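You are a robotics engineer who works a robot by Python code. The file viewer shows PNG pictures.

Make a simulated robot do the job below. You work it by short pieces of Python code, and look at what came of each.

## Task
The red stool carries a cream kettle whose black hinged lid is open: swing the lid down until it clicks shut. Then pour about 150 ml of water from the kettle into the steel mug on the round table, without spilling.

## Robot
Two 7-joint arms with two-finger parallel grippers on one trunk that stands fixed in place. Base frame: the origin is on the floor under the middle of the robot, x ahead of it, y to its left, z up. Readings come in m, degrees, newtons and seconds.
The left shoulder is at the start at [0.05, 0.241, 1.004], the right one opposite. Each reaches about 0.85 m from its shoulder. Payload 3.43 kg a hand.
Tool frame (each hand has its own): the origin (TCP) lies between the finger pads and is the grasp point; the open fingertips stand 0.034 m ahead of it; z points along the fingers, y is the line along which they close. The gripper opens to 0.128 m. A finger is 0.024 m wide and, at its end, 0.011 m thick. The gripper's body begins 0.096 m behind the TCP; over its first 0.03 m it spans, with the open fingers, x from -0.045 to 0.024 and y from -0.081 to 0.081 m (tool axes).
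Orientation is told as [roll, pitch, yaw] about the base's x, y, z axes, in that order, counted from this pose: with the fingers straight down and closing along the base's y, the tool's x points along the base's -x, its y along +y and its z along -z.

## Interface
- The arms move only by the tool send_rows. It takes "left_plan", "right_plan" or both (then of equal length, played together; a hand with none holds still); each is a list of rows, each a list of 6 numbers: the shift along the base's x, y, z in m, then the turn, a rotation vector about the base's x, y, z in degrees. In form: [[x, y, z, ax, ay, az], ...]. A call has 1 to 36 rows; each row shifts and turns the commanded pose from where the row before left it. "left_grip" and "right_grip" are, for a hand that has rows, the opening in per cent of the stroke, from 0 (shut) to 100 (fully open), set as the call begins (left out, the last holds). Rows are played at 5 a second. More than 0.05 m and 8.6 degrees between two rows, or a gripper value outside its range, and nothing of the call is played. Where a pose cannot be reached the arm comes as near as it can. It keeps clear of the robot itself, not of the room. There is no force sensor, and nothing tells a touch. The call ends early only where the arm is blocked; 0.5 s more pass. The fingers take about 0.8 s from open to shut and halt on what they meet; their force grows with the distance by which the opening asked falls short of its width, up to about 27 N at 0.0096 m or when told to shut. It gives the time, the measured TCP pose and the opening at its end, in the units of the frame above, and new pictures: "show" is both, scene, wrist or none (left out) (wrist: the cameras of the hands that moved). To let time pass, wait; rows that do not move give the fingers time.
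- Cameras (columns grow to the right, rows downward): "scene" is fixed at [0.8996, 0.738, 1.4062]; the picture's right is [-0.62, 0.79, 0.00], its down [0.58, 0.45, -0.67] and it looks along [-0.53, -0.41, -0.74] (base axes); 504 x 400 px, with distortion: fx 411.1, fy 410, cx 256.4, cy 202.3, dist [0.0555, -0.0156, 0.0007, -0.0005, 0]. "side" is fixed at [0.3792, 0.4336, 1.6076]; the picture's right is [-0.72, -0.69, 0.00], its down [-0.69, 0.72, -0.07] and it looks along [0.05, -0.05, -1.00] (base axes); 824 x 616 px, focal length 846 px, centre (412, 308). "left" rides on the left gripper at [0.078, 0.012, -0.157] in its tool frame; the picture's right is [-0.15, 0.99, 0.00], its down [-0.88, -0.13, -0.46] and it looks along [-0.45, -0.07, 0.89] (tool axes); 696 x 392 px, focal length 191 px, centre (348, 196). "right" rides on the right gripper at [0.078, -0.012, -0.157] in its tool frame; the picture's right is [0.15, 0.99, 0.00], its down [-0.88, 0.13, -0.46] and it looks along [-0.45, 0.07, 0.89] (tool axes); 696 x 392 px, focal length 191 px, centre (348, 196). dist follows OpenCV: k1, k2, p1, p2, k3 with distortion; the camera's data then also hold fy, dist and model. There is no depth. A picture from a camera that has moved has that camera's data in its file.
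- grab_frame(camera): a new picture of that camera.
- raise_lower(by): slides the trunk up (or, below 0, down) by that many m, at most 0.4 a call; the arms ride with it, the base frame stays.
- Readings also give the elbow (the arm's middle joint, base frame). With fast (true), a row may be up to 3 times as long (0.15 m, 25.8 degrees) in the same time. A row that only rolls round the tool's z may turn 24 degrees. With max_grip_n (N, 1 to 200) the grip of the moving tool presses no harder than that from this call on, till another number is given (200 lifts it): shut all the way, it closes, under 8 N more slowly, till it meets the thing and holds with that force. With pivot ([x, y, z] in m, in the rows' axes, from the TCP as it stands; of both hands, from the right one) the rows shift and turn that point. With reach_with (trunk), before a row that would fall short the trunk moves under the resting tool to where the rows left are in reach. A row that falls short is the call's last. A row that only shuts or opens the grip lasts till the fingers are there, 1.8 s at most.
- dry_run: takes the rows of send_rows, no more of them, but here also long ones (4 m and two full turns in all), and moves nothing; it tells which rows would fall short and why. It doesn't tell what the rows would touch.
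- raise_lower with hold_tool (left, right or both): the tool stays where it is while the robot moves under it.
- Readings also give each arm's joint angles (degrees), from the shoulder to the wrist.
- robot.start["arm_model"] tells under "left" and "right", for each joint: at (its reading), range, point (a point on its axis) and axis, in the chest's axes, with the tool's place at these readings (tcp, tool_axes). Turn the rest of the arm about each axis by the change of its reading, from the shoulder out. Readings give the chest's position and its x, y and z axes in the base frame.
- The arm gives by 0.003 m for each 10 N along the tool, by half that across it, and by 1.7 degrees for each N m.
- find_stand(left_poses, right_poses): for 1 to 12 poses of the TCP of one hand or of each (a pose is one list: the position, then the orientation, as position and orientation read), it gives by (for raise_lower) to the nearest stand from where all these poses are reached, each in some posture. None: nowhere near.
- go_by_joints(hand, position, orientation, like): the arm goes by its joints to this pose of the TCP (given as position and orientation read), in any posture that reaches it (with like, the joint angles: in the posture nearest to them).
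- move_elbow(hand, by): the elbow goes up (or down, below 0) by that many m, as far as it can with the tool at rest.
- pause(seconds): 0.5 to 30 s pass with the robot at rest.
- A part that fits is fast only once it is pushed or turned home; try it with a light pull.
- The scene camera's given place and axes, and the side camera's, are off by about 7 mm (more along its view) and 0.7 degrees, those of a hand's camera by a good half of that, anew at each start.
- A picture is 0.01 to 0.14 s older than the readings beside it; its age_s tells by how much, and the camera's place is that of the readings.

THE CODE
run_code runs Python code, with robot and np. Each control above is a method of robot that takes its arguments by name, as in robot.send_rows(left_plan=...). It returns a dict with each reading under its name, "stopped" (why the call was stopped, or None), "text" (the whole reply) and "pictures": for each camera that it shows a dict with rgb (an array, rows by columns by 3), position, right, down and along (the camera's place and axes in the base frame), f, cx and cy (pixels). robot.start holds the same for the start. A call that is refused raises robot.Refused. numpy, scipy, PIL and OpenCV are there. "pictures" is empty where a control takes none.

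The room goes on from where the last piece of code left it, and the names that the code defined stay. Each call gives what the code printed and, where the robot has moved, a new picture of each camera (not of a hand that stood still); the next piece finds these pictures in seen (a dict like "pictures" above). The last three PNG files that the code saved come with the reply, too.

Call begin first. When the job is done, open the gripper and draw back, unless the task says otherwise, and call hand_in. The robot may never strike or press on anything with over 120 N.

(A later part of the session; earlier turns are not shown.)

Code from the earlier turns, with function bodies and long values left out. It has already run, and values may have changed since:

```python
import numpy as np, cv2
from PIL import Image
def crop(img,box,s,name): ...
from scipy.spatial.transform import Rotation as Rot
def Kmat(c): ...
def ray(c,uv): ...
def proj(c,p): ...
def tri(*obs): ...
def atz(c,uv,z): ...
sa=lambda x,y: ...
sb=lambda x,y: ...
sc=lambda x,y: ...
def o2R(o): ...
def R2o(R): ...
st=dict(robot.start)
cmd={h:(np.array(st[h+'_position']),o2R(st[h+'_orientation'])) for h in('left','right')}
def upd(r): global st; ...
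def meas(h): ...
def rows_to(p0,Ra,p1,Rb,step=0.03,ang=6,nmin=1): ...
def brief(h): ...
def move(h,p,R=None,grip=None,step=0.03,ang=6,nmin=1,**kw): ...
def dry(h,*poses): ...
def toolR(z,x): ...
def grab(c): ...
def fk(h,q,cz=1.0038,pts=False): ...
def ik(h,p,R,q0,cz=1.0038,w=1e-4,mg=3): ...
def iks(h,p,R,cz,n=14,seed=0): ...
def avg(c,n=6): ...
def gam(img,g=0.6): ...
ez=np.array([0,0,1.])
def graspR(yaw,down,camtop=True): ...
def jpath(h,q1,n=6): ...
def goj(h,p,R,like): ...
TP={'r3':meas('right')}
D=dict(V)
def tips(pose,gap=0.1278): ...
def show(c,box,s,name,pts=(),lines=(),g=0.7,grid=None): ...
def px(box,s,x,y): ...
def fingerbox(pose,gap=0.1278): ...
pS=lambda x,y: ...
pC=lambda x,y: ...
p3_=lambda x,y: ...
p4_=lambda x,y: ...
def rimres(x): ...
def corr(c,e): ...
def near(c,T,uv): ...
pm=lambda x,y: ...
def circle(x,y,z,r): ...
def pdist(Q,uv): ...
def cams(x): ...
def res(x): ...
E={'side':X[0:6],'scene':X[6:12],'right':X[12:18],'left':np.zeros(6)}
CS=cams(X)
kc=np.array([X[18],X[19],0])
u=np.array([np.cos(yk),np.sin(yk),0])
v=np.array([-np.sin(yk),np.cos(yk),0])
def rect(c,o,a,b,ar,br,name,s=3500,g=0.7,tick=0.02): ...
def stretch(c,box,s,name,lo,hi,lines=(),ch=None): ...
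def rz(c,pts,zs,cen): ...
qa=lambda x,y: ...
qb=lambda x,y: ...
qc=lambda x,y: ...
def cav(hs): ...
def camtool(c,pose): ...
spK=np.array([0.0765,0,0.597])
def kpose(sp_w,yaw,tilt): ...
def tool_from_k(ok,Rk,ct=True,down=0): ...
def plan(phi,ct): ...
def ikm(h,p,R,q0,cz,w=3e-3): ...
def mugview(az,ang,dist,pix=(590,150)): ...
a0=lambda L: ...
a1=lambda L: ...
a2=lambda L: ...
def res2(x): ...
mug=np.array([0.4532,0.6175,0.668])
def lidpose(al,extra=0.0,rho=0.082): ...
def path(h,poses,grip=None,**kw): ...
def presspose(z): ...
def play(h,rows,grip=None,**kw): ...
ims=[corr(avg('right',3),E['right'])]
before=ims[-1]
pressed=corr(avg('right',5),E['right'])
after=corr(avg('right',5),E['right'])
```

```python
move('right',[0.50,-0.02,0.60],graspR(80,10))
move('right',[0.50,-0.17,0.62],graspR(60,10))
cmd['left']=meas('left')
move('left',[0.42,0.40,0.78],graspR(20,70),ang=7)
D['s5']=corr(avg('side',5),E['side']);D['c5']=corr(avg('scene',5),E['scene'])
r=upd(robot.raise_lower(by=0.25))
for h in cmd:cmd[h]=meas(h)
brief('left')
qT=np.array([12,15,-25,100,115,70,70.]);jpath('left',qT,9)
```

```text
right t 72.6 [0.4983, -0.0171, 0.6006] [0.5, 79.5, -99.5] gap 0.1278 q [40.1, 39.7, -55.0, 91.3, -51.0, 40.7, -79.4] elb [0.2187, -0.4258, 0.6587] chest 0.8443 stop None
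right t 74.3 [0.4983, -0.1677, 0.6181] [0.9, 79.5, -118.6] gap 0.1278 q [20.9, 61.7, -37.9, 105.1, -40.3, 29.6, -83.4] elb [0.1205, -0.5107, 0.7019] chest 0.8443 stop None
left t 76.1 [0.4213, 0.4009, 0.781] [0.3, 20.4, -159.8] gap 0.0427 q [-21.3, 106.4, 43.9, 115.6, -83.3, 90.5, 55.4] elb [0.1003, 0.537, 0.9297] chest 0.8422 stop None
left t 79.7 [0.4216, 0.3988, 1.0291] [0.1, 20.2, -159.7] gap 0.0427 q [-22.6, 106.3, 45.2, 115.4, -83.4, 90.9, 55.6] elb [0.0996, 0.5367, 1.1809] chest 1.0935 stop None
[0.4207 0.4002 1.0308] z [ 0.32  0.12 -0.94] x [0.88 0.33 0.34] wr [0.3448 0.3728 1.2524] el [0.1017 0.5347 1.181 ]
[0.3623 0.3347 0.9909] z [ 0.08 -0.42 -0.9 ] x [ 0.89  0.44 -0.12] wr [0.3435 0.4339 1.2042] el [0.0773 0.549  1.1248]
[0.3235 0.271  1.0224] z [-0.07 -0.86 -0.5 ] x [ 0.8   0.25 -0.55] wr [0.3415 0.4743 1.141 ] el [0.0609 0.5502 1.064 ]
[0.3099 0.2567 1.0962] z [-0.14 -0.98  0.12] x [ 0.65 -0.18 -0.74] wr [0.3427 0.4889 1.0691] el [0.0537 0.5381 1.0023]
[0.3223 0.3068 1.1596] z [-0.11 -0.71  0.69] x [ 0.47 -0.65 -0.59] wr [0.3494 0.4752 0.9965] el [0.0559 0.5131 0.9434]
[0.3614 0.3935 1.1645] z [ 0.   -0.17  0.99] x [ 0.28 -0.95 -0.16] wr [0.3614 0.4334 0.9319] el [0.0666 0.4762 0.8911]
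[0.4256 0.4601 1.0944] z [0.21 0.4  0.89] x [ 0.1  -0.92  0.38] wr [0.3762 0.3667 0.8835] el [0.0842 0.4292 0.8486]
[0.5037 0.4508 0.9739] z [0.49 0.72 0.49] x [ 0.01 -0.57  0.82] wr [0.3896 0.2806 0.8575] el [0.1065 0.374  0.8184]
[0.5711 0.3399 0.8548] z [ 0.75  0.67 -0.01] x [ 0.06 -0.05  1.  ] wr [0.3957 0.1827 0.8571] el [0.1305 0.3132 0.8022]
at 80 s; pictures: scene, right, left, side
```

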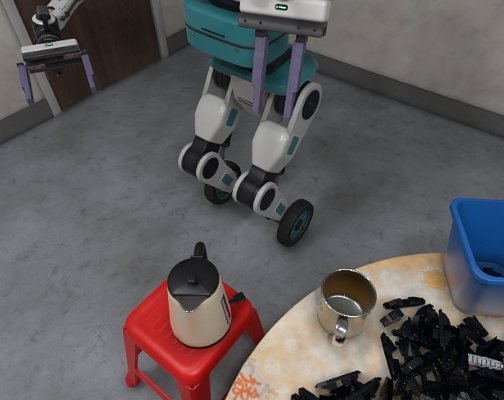

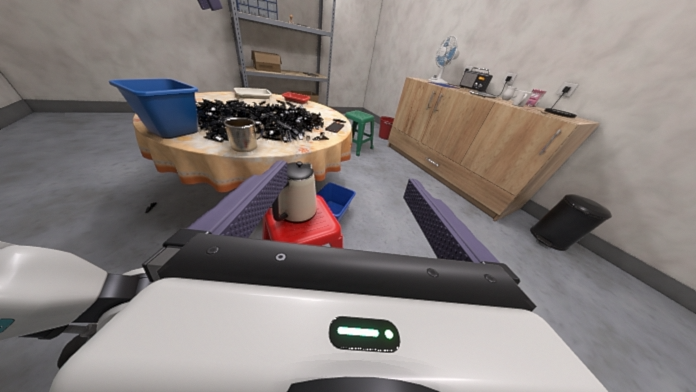

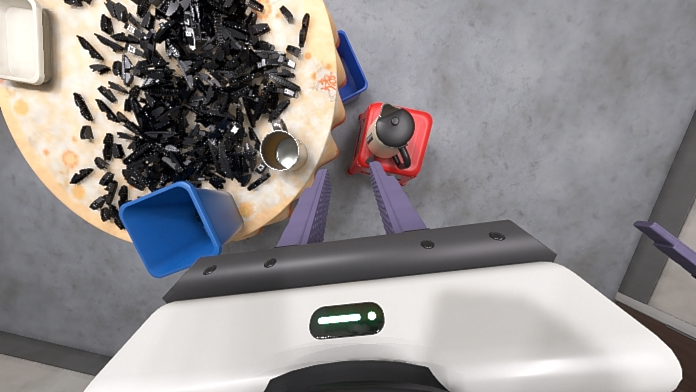

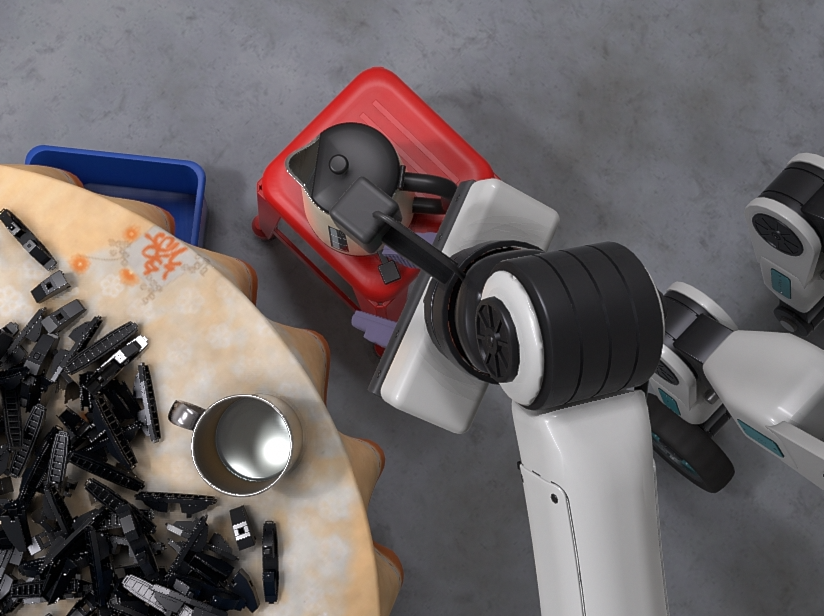

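```python
pT,RT=fk('left',qT,st['chest position'][2]);RT=graspR(40,0)
qT2,e=ik('left',pT,RT,qT,st['chest position'][2]);print(qT2,e)
try: goj('left',pT,RT,qT2)
except robot.Refused as ex: print(ex)
rect(D['s5'],kc+ez*0.597,u,v,(-0.16,0.11),(-0.1,0.1),'a.png',s=4000,tick=0.01)
rect(CS['S'],kc+ez*0.597,u,v,(-0.16,0.11),(-0.1,0.1),'b.png',s=4000,tick=0.01)
```

```text
[ 10.3175  14.4753 -23.158  100.8241 114.1257  66.5299  74.4746] 1.079102244044888e-08
code36:4: UserWarning: Gimbal lock detected. Setting third angle to zero since it is not possible to uniquely determine all angles.
  try: goj('left',pT,RT,qT2)
left t 85.2 [0.5703, 0.3391, 0.8546] [174.8, 89.9, 35.0] gap 0.0427 q [36.9, 39.0, -66.2, 100.6, 139.4, 95.2, 95.8] elb [0.2096, 0.4212, 0.895] chest 1.0933 stop None
at 85 s; pictures: scene, left, side, a.png, b.png
```

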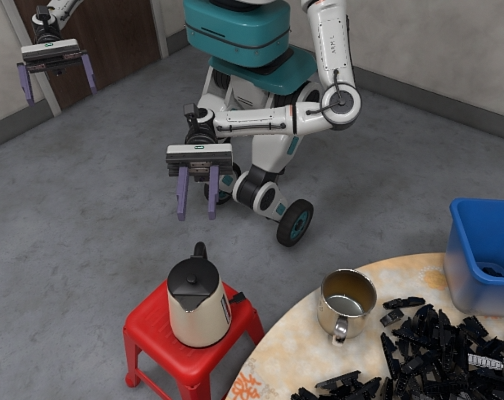

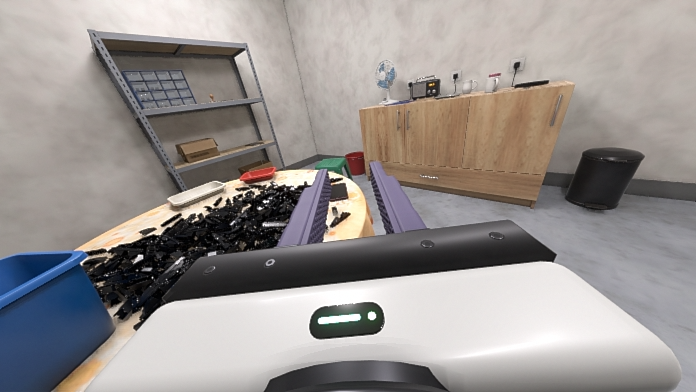

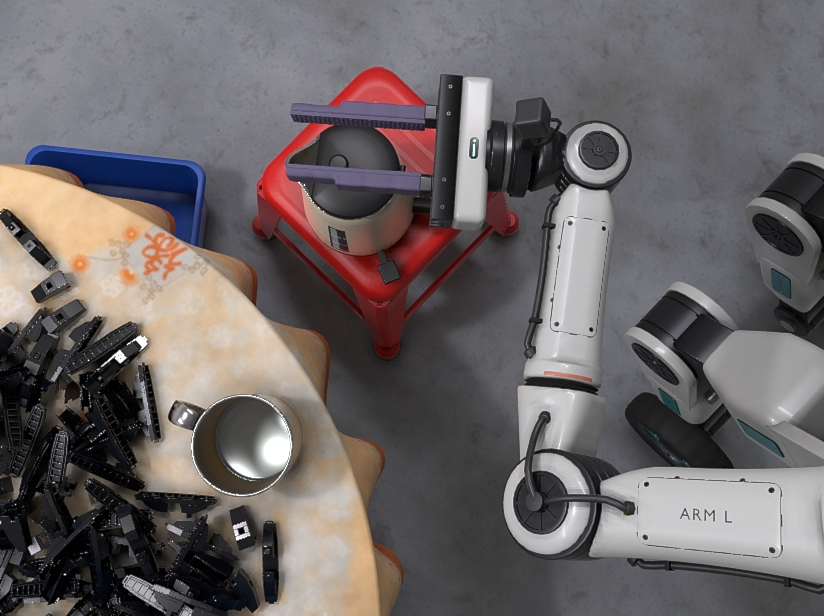

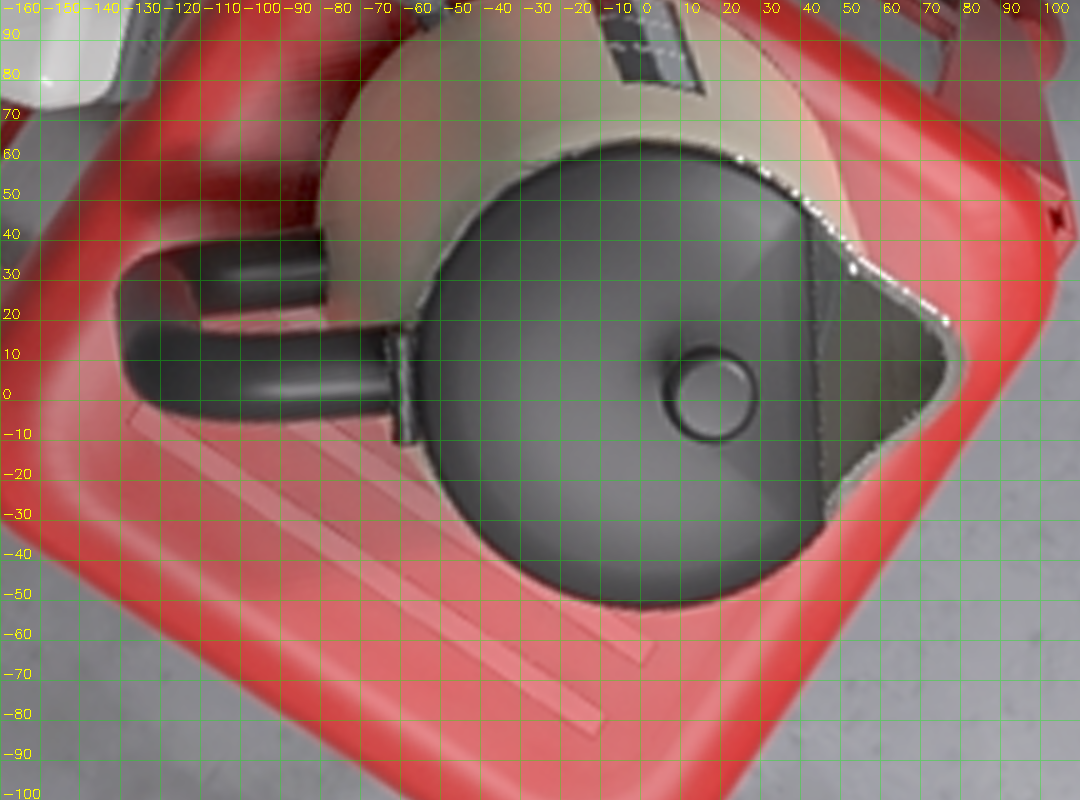

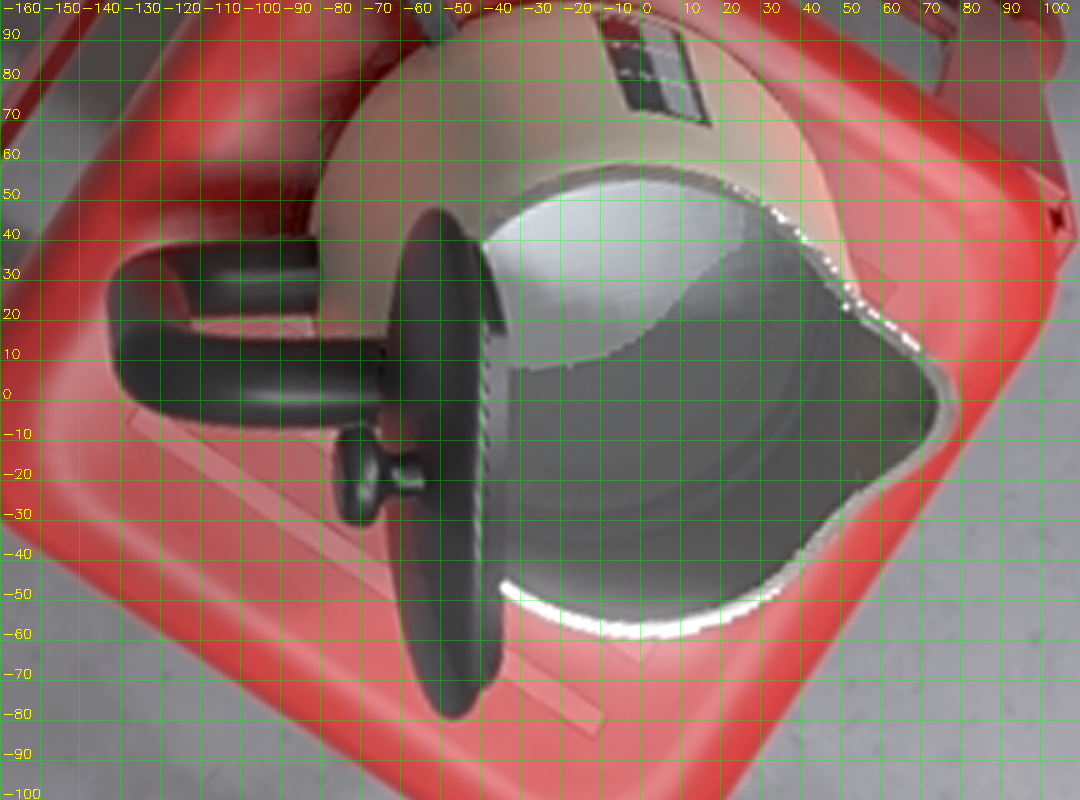

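```python
import warnings;warnings.filterwarnings('ignore')
kc_orig=kc.copy();u0,v0=u.copy(),v.copy()
kc=kc+0.002*u+0.0068*v;YK=36.7;yk=np.radians(YK);u=np.array([np.cos(yk),np.sin(yk),0]);v=np.array([-np.sin(yk),np.cos(yk),0]);Rk0=np.c_[u,v,ez]
sp0=kc+Rk0@spK
PHI=85;hh=np.array([np.cos(np.radians(PHI)),np.sin(np.radians(PHI)),0]);spP=mug-0.02*hh+ez*0.024
T=lambda sp,yaw,t:tool_from_k(*kpose(sp,yaw,t))
A=T(sp0+ez*0.25,YK,0);B=T(np.array([0.55,0.48,0.85]),62,15);Cc=T(spP-0.03*hh+ez*0.10,PHI,40);Dd=T(spP+ez*0.025,PHI,58)
move('left',*A)
r=upd(robot.raise_lower(by=0.11,hold_tool='left'));brief('left');cmd['left']=meas('left');cmd['right']=meas('right')
dry('left',B,Cc,Dd,T(spP,PHI,68),T(spP,PHI,80))
for W in(B,Cc,Dd,T(spP,PHI,68),T(spP,PHI,76),T(spP,PHI,82)):move('left',*W)
```

```text
left t 86.5 [0.5156, 0.252, 0.8258] [-6.5, 89.7, -150.1] gap 0.0427 q [27.1, 29.1, -67.0, 104.3, 126.5, 100.5, 91.2] elb [0.1856, 0.3735, 0.8444] chest 1.0929 stop None
left t 88.8 [0.5159, 0.2521, 0.8253] [1.7, 89.8, -141.9] gap 0.0427 q [23.2, 22.8, -70.5, 82.1, 122.9, 94.5, 108.7] elb [0.1727, 0.3428, 0.9376] chest 1.2047 stop None
every row is in reach
left t 90.2 [0.467, 0.3244, 0.8716] [-0.3, 74.7, -118.1] gap 0.0427 q [14.6, 18.6, -43.3, 99.0, 127.6, 107.3, 87.6] elb [0.1401, 0.3282, 0.918] chest 1.2036 stop None
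left t 91.8 [0.4342, 0.4168, 0.888] [-0.1, 50.1, -95.0] gap 0.0427 q [14.6, 1.7, -2.2, 104.9, 129.2, 106.9, 65.5] elb [0.1436, 0.2464, 0.9121] chest 1.2032 stop None
left t 93.1 [0.4423, 0.482, 0.8541] [0.1, 31.9, -95.0] gap 0.0427 q [24.0, -4.4, 25.9, 99.4, 138.3, 97.9, 46.5] elb [0.1886, 0.226, 0.9274] chest 1.2028 stop None
left t 94.0 [0.4424, 0.5078, 0.8481] [0.0, 21.9, -95.0] gap 0.0427 q [33.0, -4.0, 39.1, 93.5, 140.2, 98.6, 36.2] elb [0.2329, 0.231, 0.949] chest 1.2028 stop None
left t 94.9 [0.4449, 0.5323, 0.8578] [-0.1, 14.2, -94.9] gap 0.0427 q [40.8, 0.5, 46.2, 87.2, 141.2, 102.6, 29.9] elb [0.2642, 0.2589, 0.9798] chest 1.2034 stop None
left t 95.6 [0.4485, 0.5493, 0.8648] [-0.2, 8.2, -95.0] gap 0.0427 q [47.4, 4.2, 52.7, 80.0, 139.6, 103.9, 25.5] elb [0.2857, 0.2804, 1.0033] chest 1.2042 stop None
at 96 s; pictures: scene, right, left, side
```

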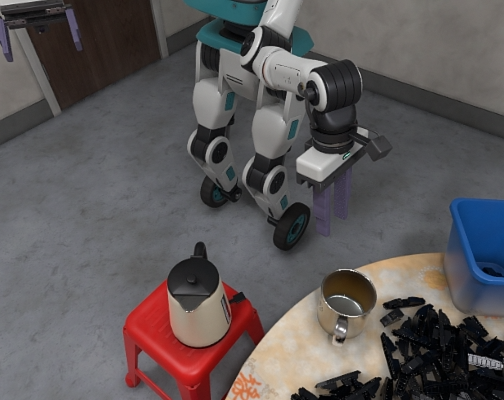

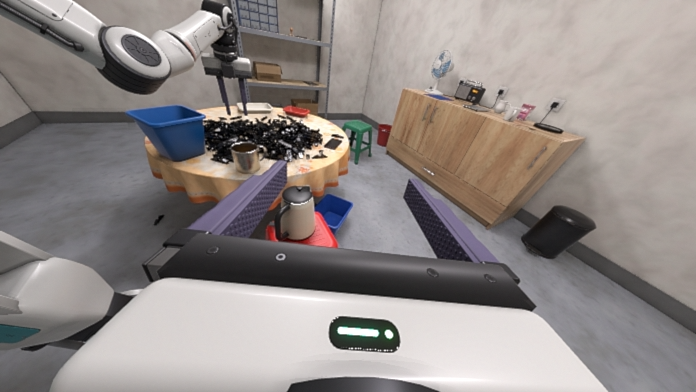

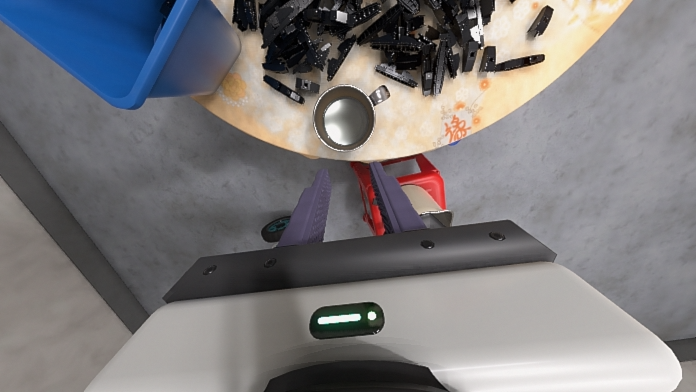

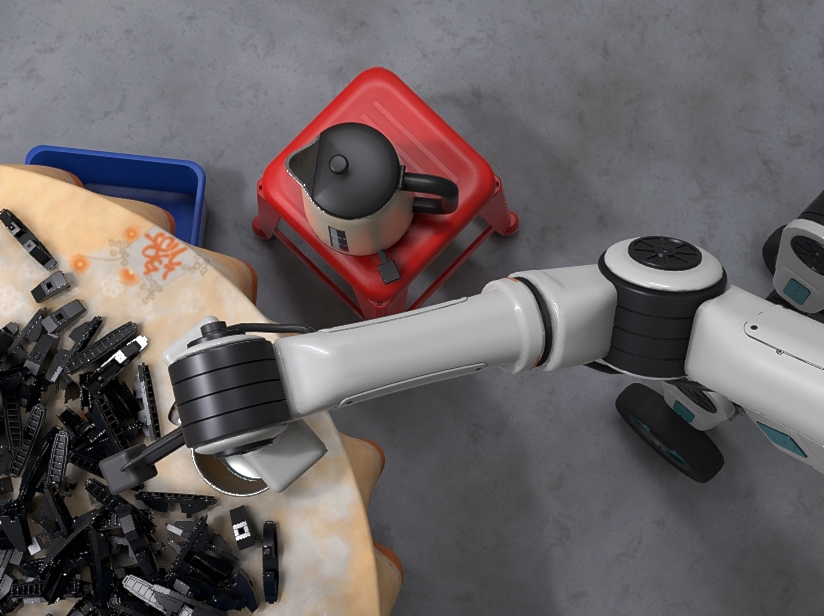

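```python
for W in(T(spP,PHI,68),Dd,Cc,B):move('left',*W)
G=T(sp0,YK,0);print(G[0])
move('left',G[0]-0.08*u+ez*0.25,G[1],grip=50)
r=upd(robot.raise_lower(by=-0.22));brief('left');cmd['left']=meas('left');cmd['right']=meas('right')
move('left',G[0]-0.08*u,G[1],step=0.015);upd(robot.pause(seconds=0.5));brief('left')
D['g0']=corr(avg('left',3),E['left']);D['s6']=corr(avg('side',3),E['side'])
hl=[kc+a*u+b*ez for a,b in[(-0.06,0.579),(-0.09,0.58),(-0.105,0.578),(-0.116,0.57),(-0.122,0.555),(-0.126,0.47)]]
show(D['g0'],(270,80,440,250),6,'a.png',lines=[hl,circle(kc[0],kc[1],0.597,0.059)]+fingerbox(meas('left'),st['left_finger_gap']))
```

```text
left t 96.7 [0.4436, 0.5093, 0.8482] [0.1, 22.0, -95.0] gap 0.0427 q [38.4, -9.6, 47.2, 93.3, 132.4, 92.9, 30.4] elb [0.2526, 0.2054, 0.9711] chest 1.2042 stop None
left t 97.5 [0.4433, 0.4823, 0.8556] [-0.1, 32.3, -95.1] gap 0.0427 q [30.3, -14.4, 37.0, 99.2, 127.4, 89.1, 38.3] elb [0.2171, 0.1745, 0.9501] chest 1.2034 stop None
left t 99.1 [0.4363, 0.4178, 0.8887] [0.1, 50.3, -95.1] gap 0.0427 q [15.5, -10.5, 7.6, 104.5, 118.3, 96.3, 58.3] elb [0.1513, 0.1872, 0.912] chest 1.2039 stop None
left t 101.1 [0.4655, 0.3243, 0.8743] [0.8, 75.2, -117.1] gap 0.0427 q [2.8, 0.2, -22.1, 98.7, 106.9, 87.5, 78.0] elb [0.0844, 0.2356, 0.8948] chest 1.204 stop None
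[0.5141 0.2528 0.574 ]
left t 102.6 [0.4494, 0.2046, 0.8225] [140.3, 89.9, -2.7] gap 0.0636 q [-0.7, 8.9, -47.4, 86.8, 94.4, 83.8, 100.3] elb [0.0599, 0.2766, 0.8955] chest 1.2039 stop None
left t 105.8 [0.4498, 0.2049, 0.6057] [69.3, 89.9, -73.8] gap 0.0636 q [-0.2, 9.3, -48.2, 86.8, 95.2, 84.5, 100.4] elb [0.0615, 0.2769, 0.6755] chest 0.9856 stop None
left t 106.7 [0.4521, 0.206, 0.5725] [134.8, 89.8, -8.7] gap 0.0636 q [0.7, 7.9, -48.3, 78.7, 94.0, 83.6, 106.9] elb [0.065, 0.2696, 0.6778] chest 0.9856 stop None
left t 107.2 [0.4521, 0.206, 0.5725] [74.6, 89.9, -68.8] gap 0.0636 q [0.6, 8.0, -48.3, 78.9, 94.1, 83.6, 106.8] elb [0.065, 0.2696, 0.6778] chest 0.9856 stop None
at 107 s; pictures: scene, right, left, side, a.png
```

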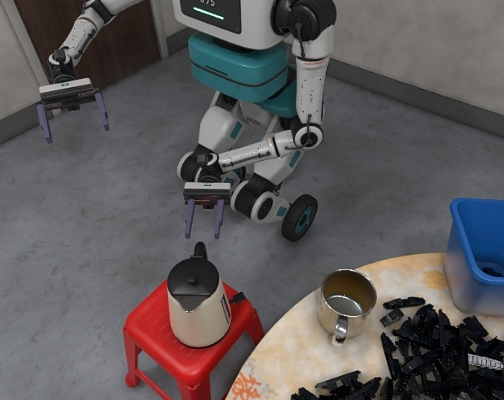

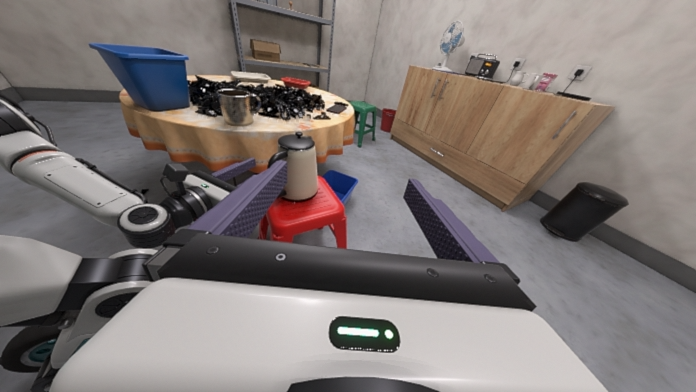

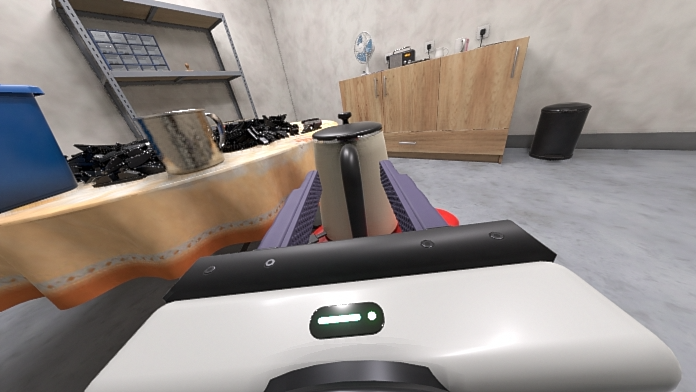

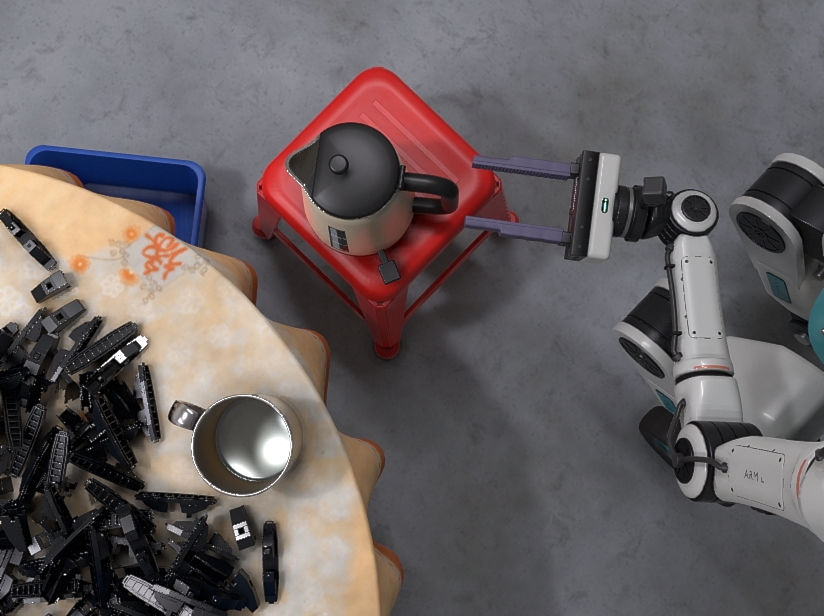

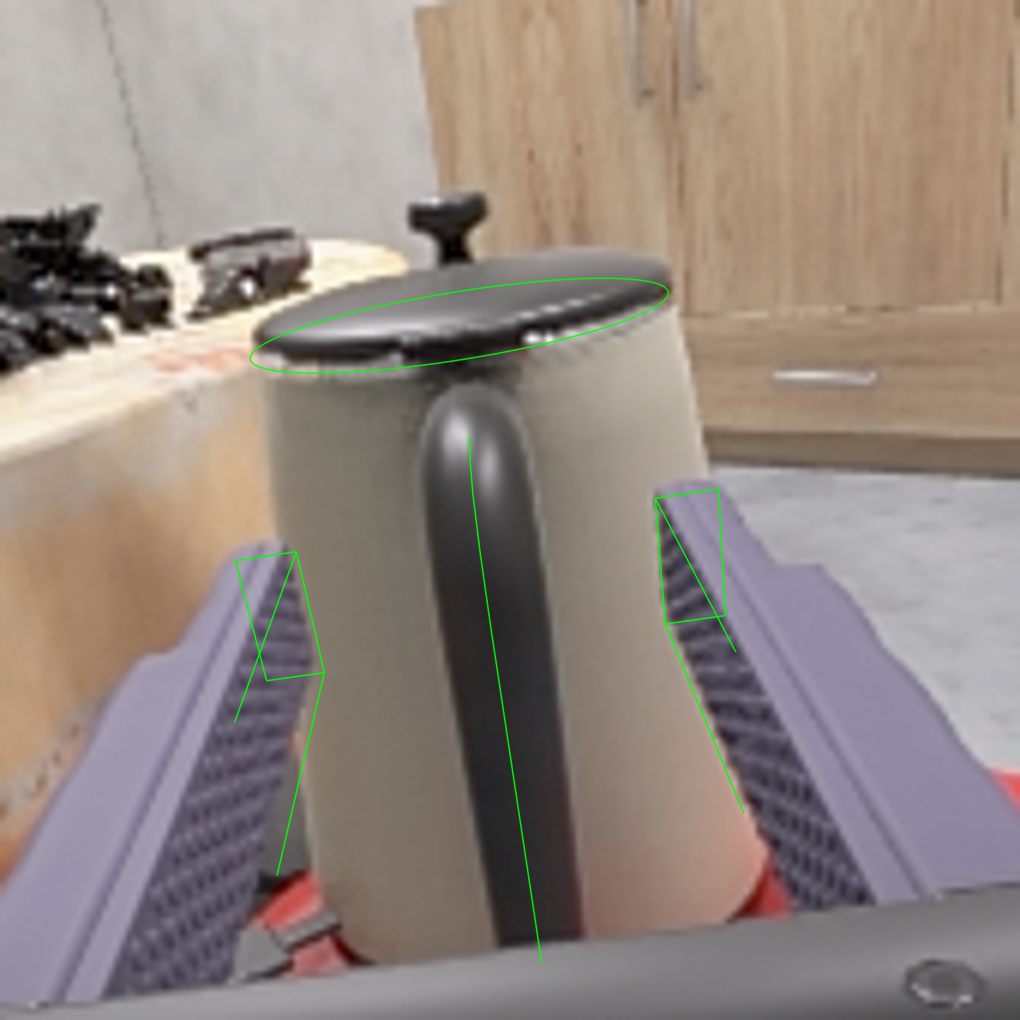

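```python
dry('right',(np.array([0.56,0.0,0.62]),graspR(85,10)))
move('right',[0.56,0.0,0.62],graspR(85,10))
move('left',G[0]-0.003*u,G[1],grip=38,step=0.008);upd(robot.pause(seconds=0.5));brief('left')
D['g1']=corr(avg('left',3),E['left']);D['s7']=corr(avg('side',3),E['side']);D['r7']=corr(avg('right',3),E['right'])
p,R=meas('left');print('tcp in kettle frame',Rk0.T@(p-kc))
show(D['g1'],(270,80,440,250),6,'a.png',lines=[hl,circle(kc[0],kc[1],0.597,0.059)])
rect(D['s7'],kc+ez*0.585,u,v,(-0.2,0.02),(-0.06,0.06),'b.png',s=5000,tick=0.01)
rect(D['r7'],kc-0.025*v,u,ez,(-0.22,0.05),(0.42,0.64),'c.png',s=4000,tick=0.01)
```

```text
every row is in reach
right t 109.4 [0.56, -0.0003, 0.6191] [-1.1, 80.6, -95.6] gap 0.1278 q [45.1, 13.3, -50.8, 36.7, -47.3, 67.0, -108.8] elb [0.2756, -0.2998, 0.779] chest 0.9856 stop None
left t 111.8 [0.5115, 0.2521, 0.5707] [97.4, 89.9, -46.1] gap 0.0486 q [7.3, 10.9, -44.3, 74.2, 99.3, 76.8, 108.3] elb [0.1027, 0.2863, 0.6813] chest 0.9833 stop None
left t 112.3 [0.5117, 0.2521, 0.571] [81.6, 89.9, -62.0] gap 0.0486 q [7.3, 11.0, -44.2, 74.3, 99.3, 76.8, 108.2] elb [0.1027, 0.2863, 0.6813] chest 0.9833 stop None
tcp in kettle frame [-0.1034  0.0008  0.571 ]
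at 112 s; pictures: scene, right, left, side, a.png, b.png, c.png
```

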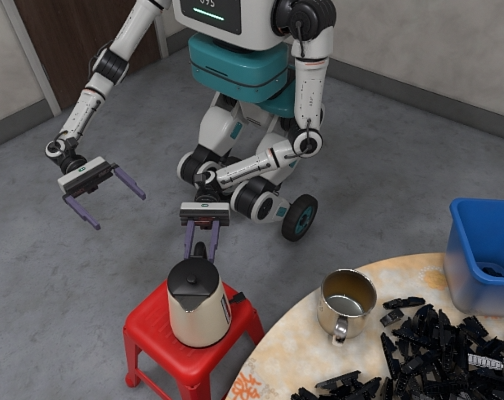

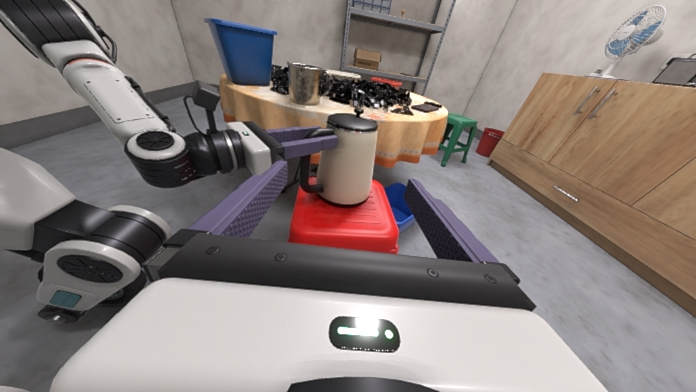

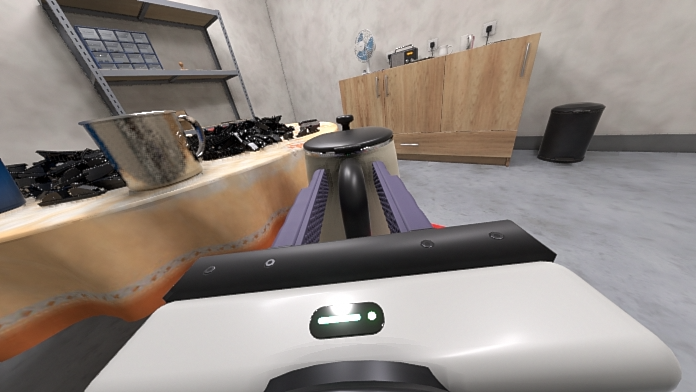

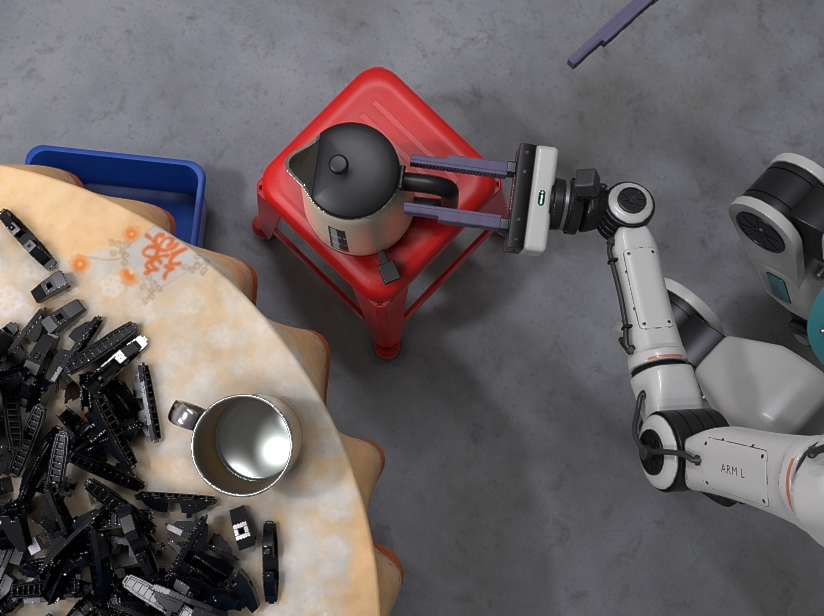

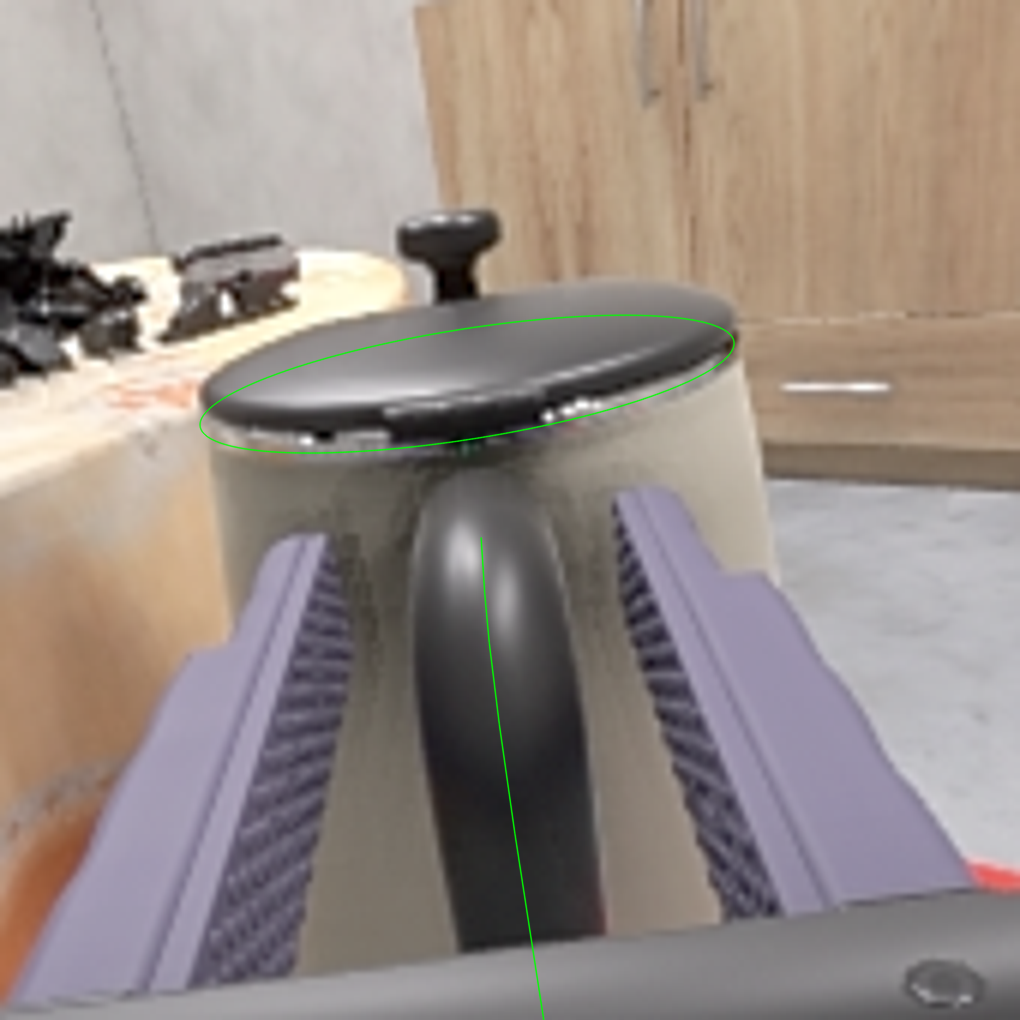

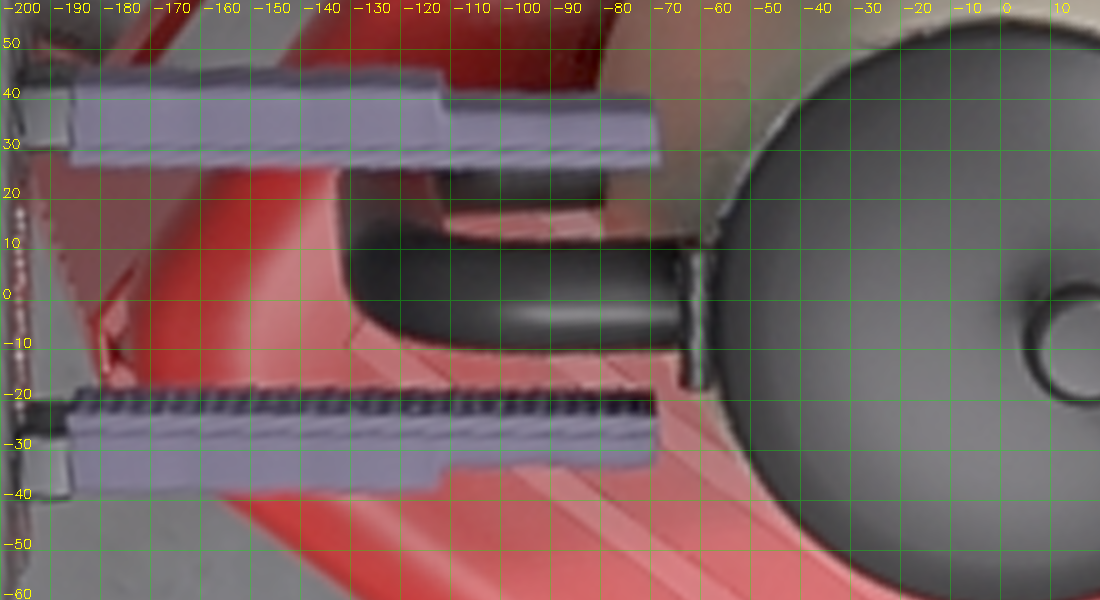

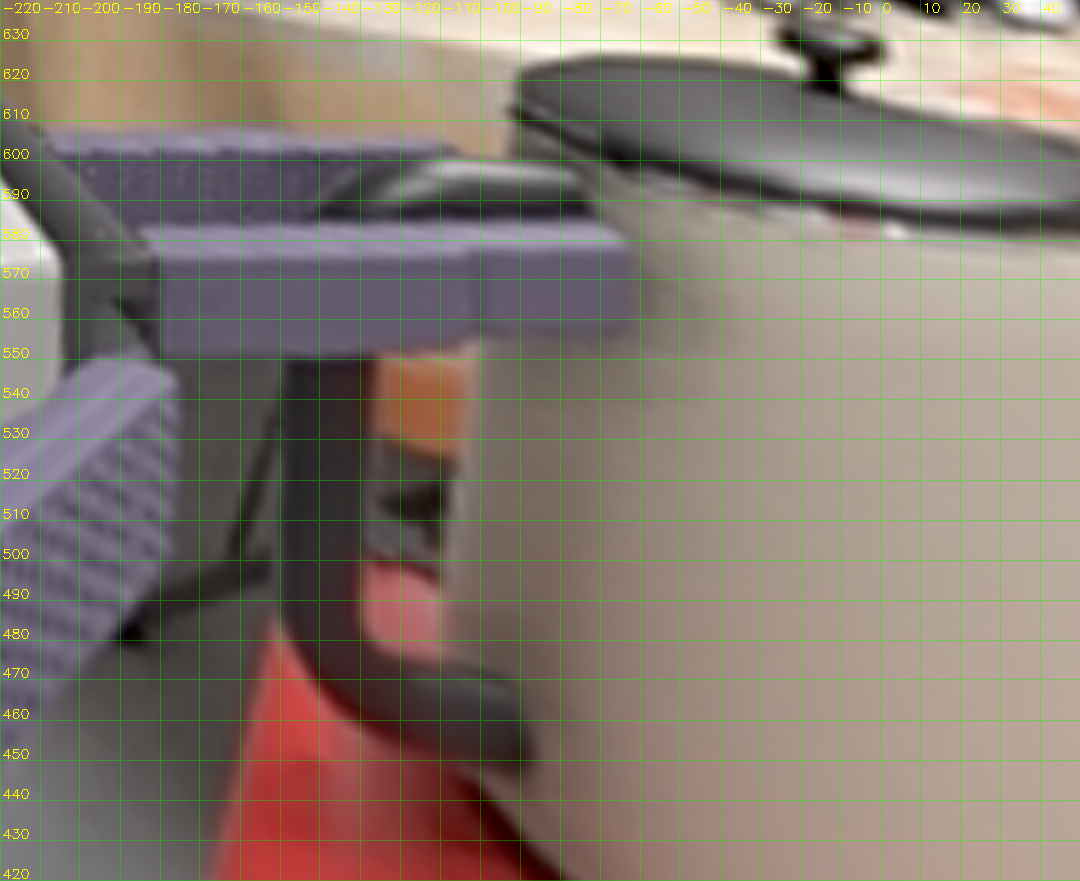

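```python
p,R=cmd['left'];move('left',p+0.004*u+0.0045*ez-0.0005*v,R,nmin=3)
play('left',[[0]*6]*6,grip=0,max_grip_n=10);play('left',[[0]*6]*3,grip=0,max_grip_n=200);brief('left')
TP['grasp']=meas('left');CMDG=cmd['left'];QG=st['left_joint angles'];CZG=st['chest position'][2]
D['g2']=corr(avg('left',4),E['left']);D['r8']=corr(avg('right',3),E['right']);D['s8']=corr(avg('side',3),E['side'])
print('tcp in kettle frame',Rk0.T@(TP['grasp'][0]-kc))
play('left',[[0,0,0.002,0,0,0]]*10);upd(robot.pause(seconds=1));brief('left')
D['g3']=corr(avg('left',4),E['left']);D['r9']=corr(avg('right',3),E['right']);TP['g3']=meas('left')
def two(cs,box,s,name,g=0.7):
    Image.fromarray(np.hstack([np.array(Image.fromarray(gam(c['rgb'],g)).crop(box).resize((int((box[2]-box[0])*s),int((box[3]-box[1])*s)),Image.BICUBIC)) for c in cs])).save(name)
two([D['g2'],D['g3']],(290,100,410,250),5,'a.png');two([D['r8'],D['r9']],(270,90,400,230),5,'b.png')
```

```text
left t 113.2 [0.5166, 0.253, 0.5764] [74.6, 89.9, -68.7] gap 0.0486 q [7.6, 11.2, -43.8, 75.1, 99.7, 76.4, 107.3] elb [0.1065, 0.2884, 0.6839] chest 0.9833 stop None
left t 117.1 [0.5152, 0.2528, 0.576] [87.3, 89.9, -56.3] gap 0.024 q [7.4, 11.2, -43.8, 75.2, 99.6, 76.3, 107.3] elb [0.1038, 0.2848, 0.6782] chest 0.9833 stop None
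tcp in kettle frame [-0.1001 -0.0007  0.576 ]
left t 120.4 [0.5166, 0.2526, 0.5939] [3.4, 89.5, -139.8] gap 0.0242 q [6.7, 11.7, -42.6, 80.1, 101.0, 76.1, 102.9] elb [0.1011, 0.2926, 0.6817] chest 0.9832 stop None
at 120 s; pictures: scene, left, side, a.png, b.png
```

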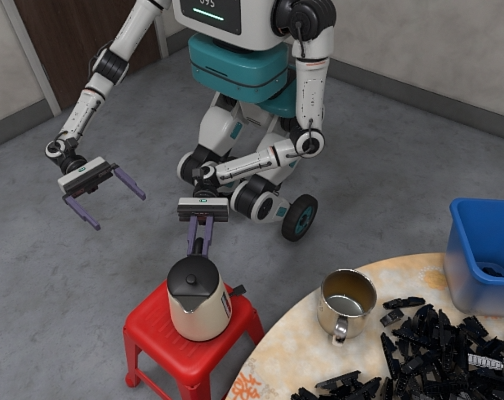

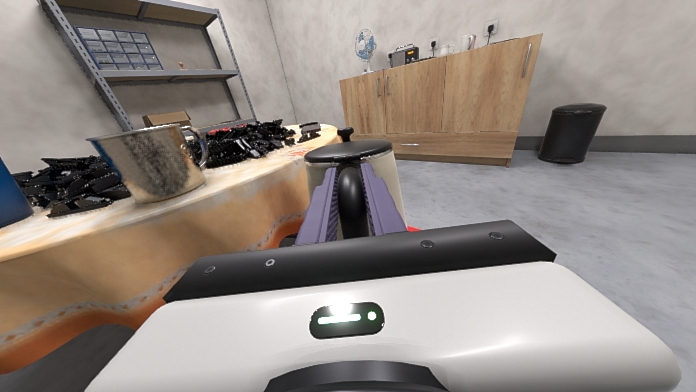

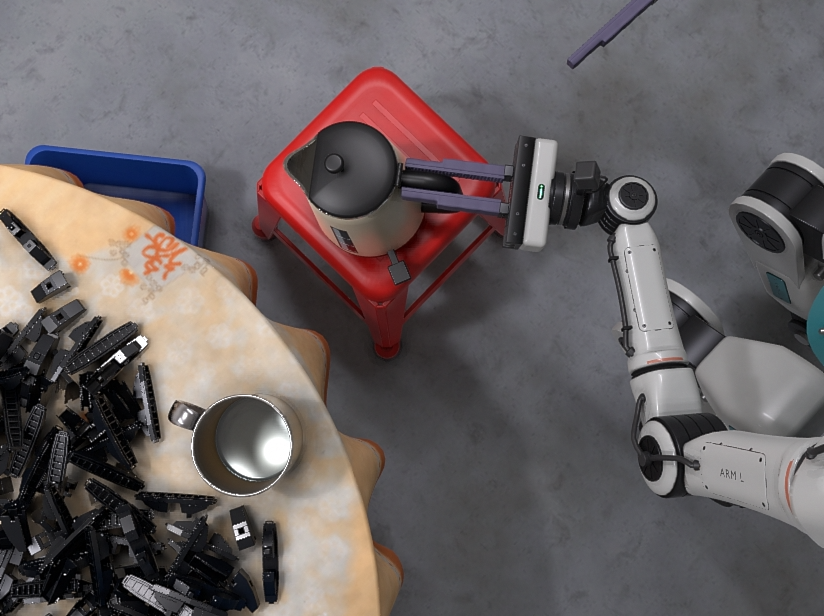

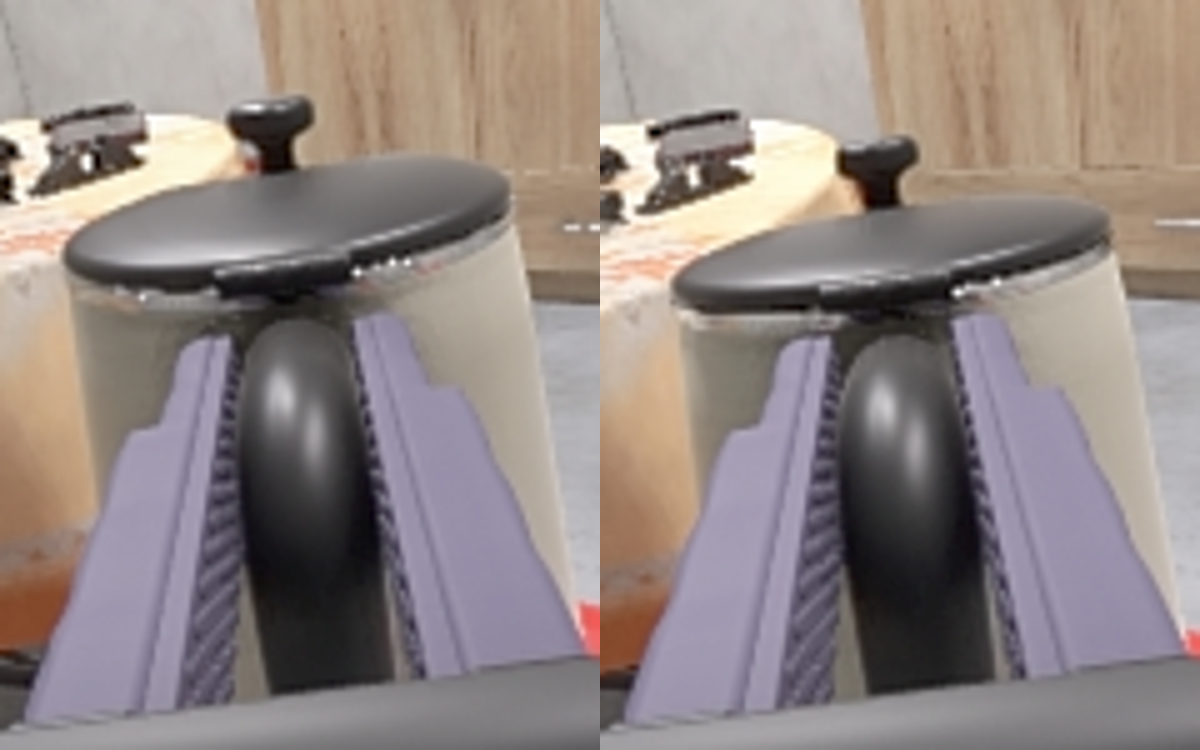

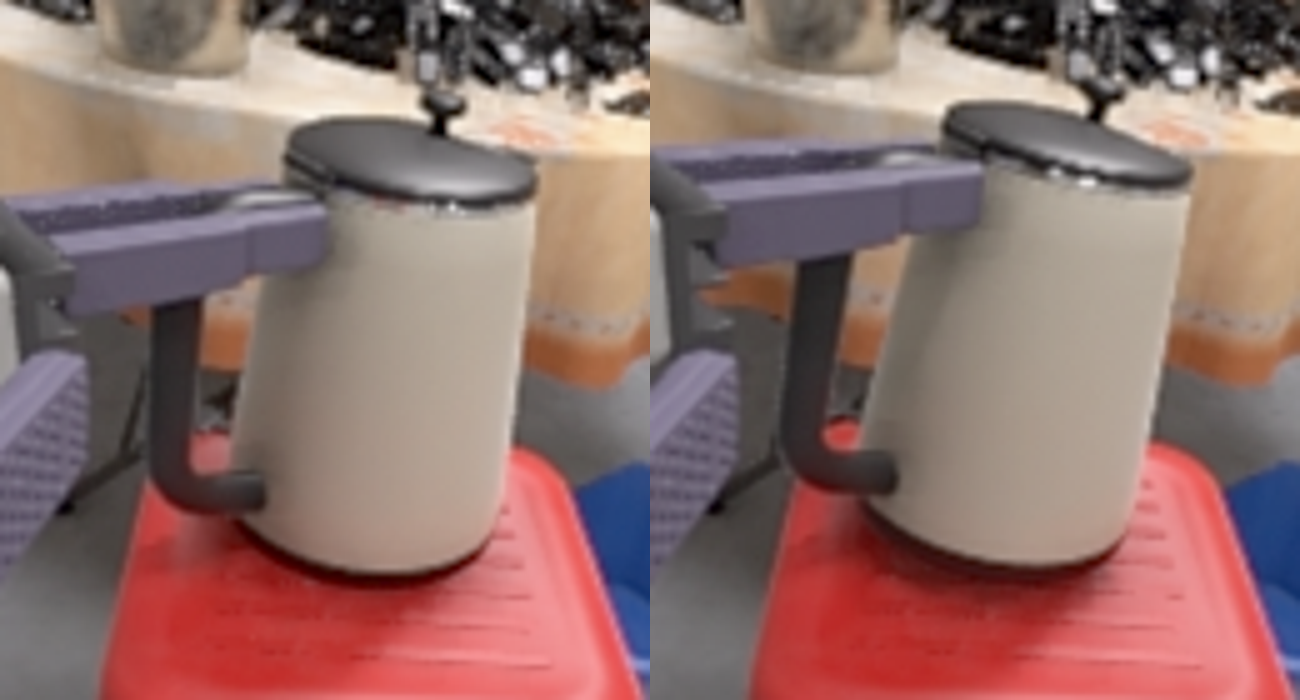

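```python
LS=[D['g3']];RS=[D['r9']]
for k in range(3):
    play('left',[[0,0,0.002,0,0,0]]*6);upd(robot.pause(seconds=0.7));p,R=meas('left')
    print(k,(p-cmd['left'][0])*1000,Rk0.T@Rot.from_matrix(R@cmd['left'][1].T).as_rotvec(degrees=True),st['left_finger_gap'])
    LS.append(corr(avg('left',3),E['left']));RS.append(corr(avg('right',3),E['right']))
two(LS,(295,110,405,250),3.2,'a.png');two(RS,(280,80,390,220),3.2,'b.png')
```

```text
0 [-1.1031  0.9658 -4.7   ] [-0.0902  0.6942 -0.    ] 0.0242
1 [ 0.4969  0.4658 -3.5   ] [-0.0171  0.1993 -0.    ] 0.0241
2 [ 1.0969  0.2658 -1.9   ] [-0.0344 -0.4988 -0.1   ] 0.0241
at 128 s; pictures: scene, left, side, a.png, b.png
```

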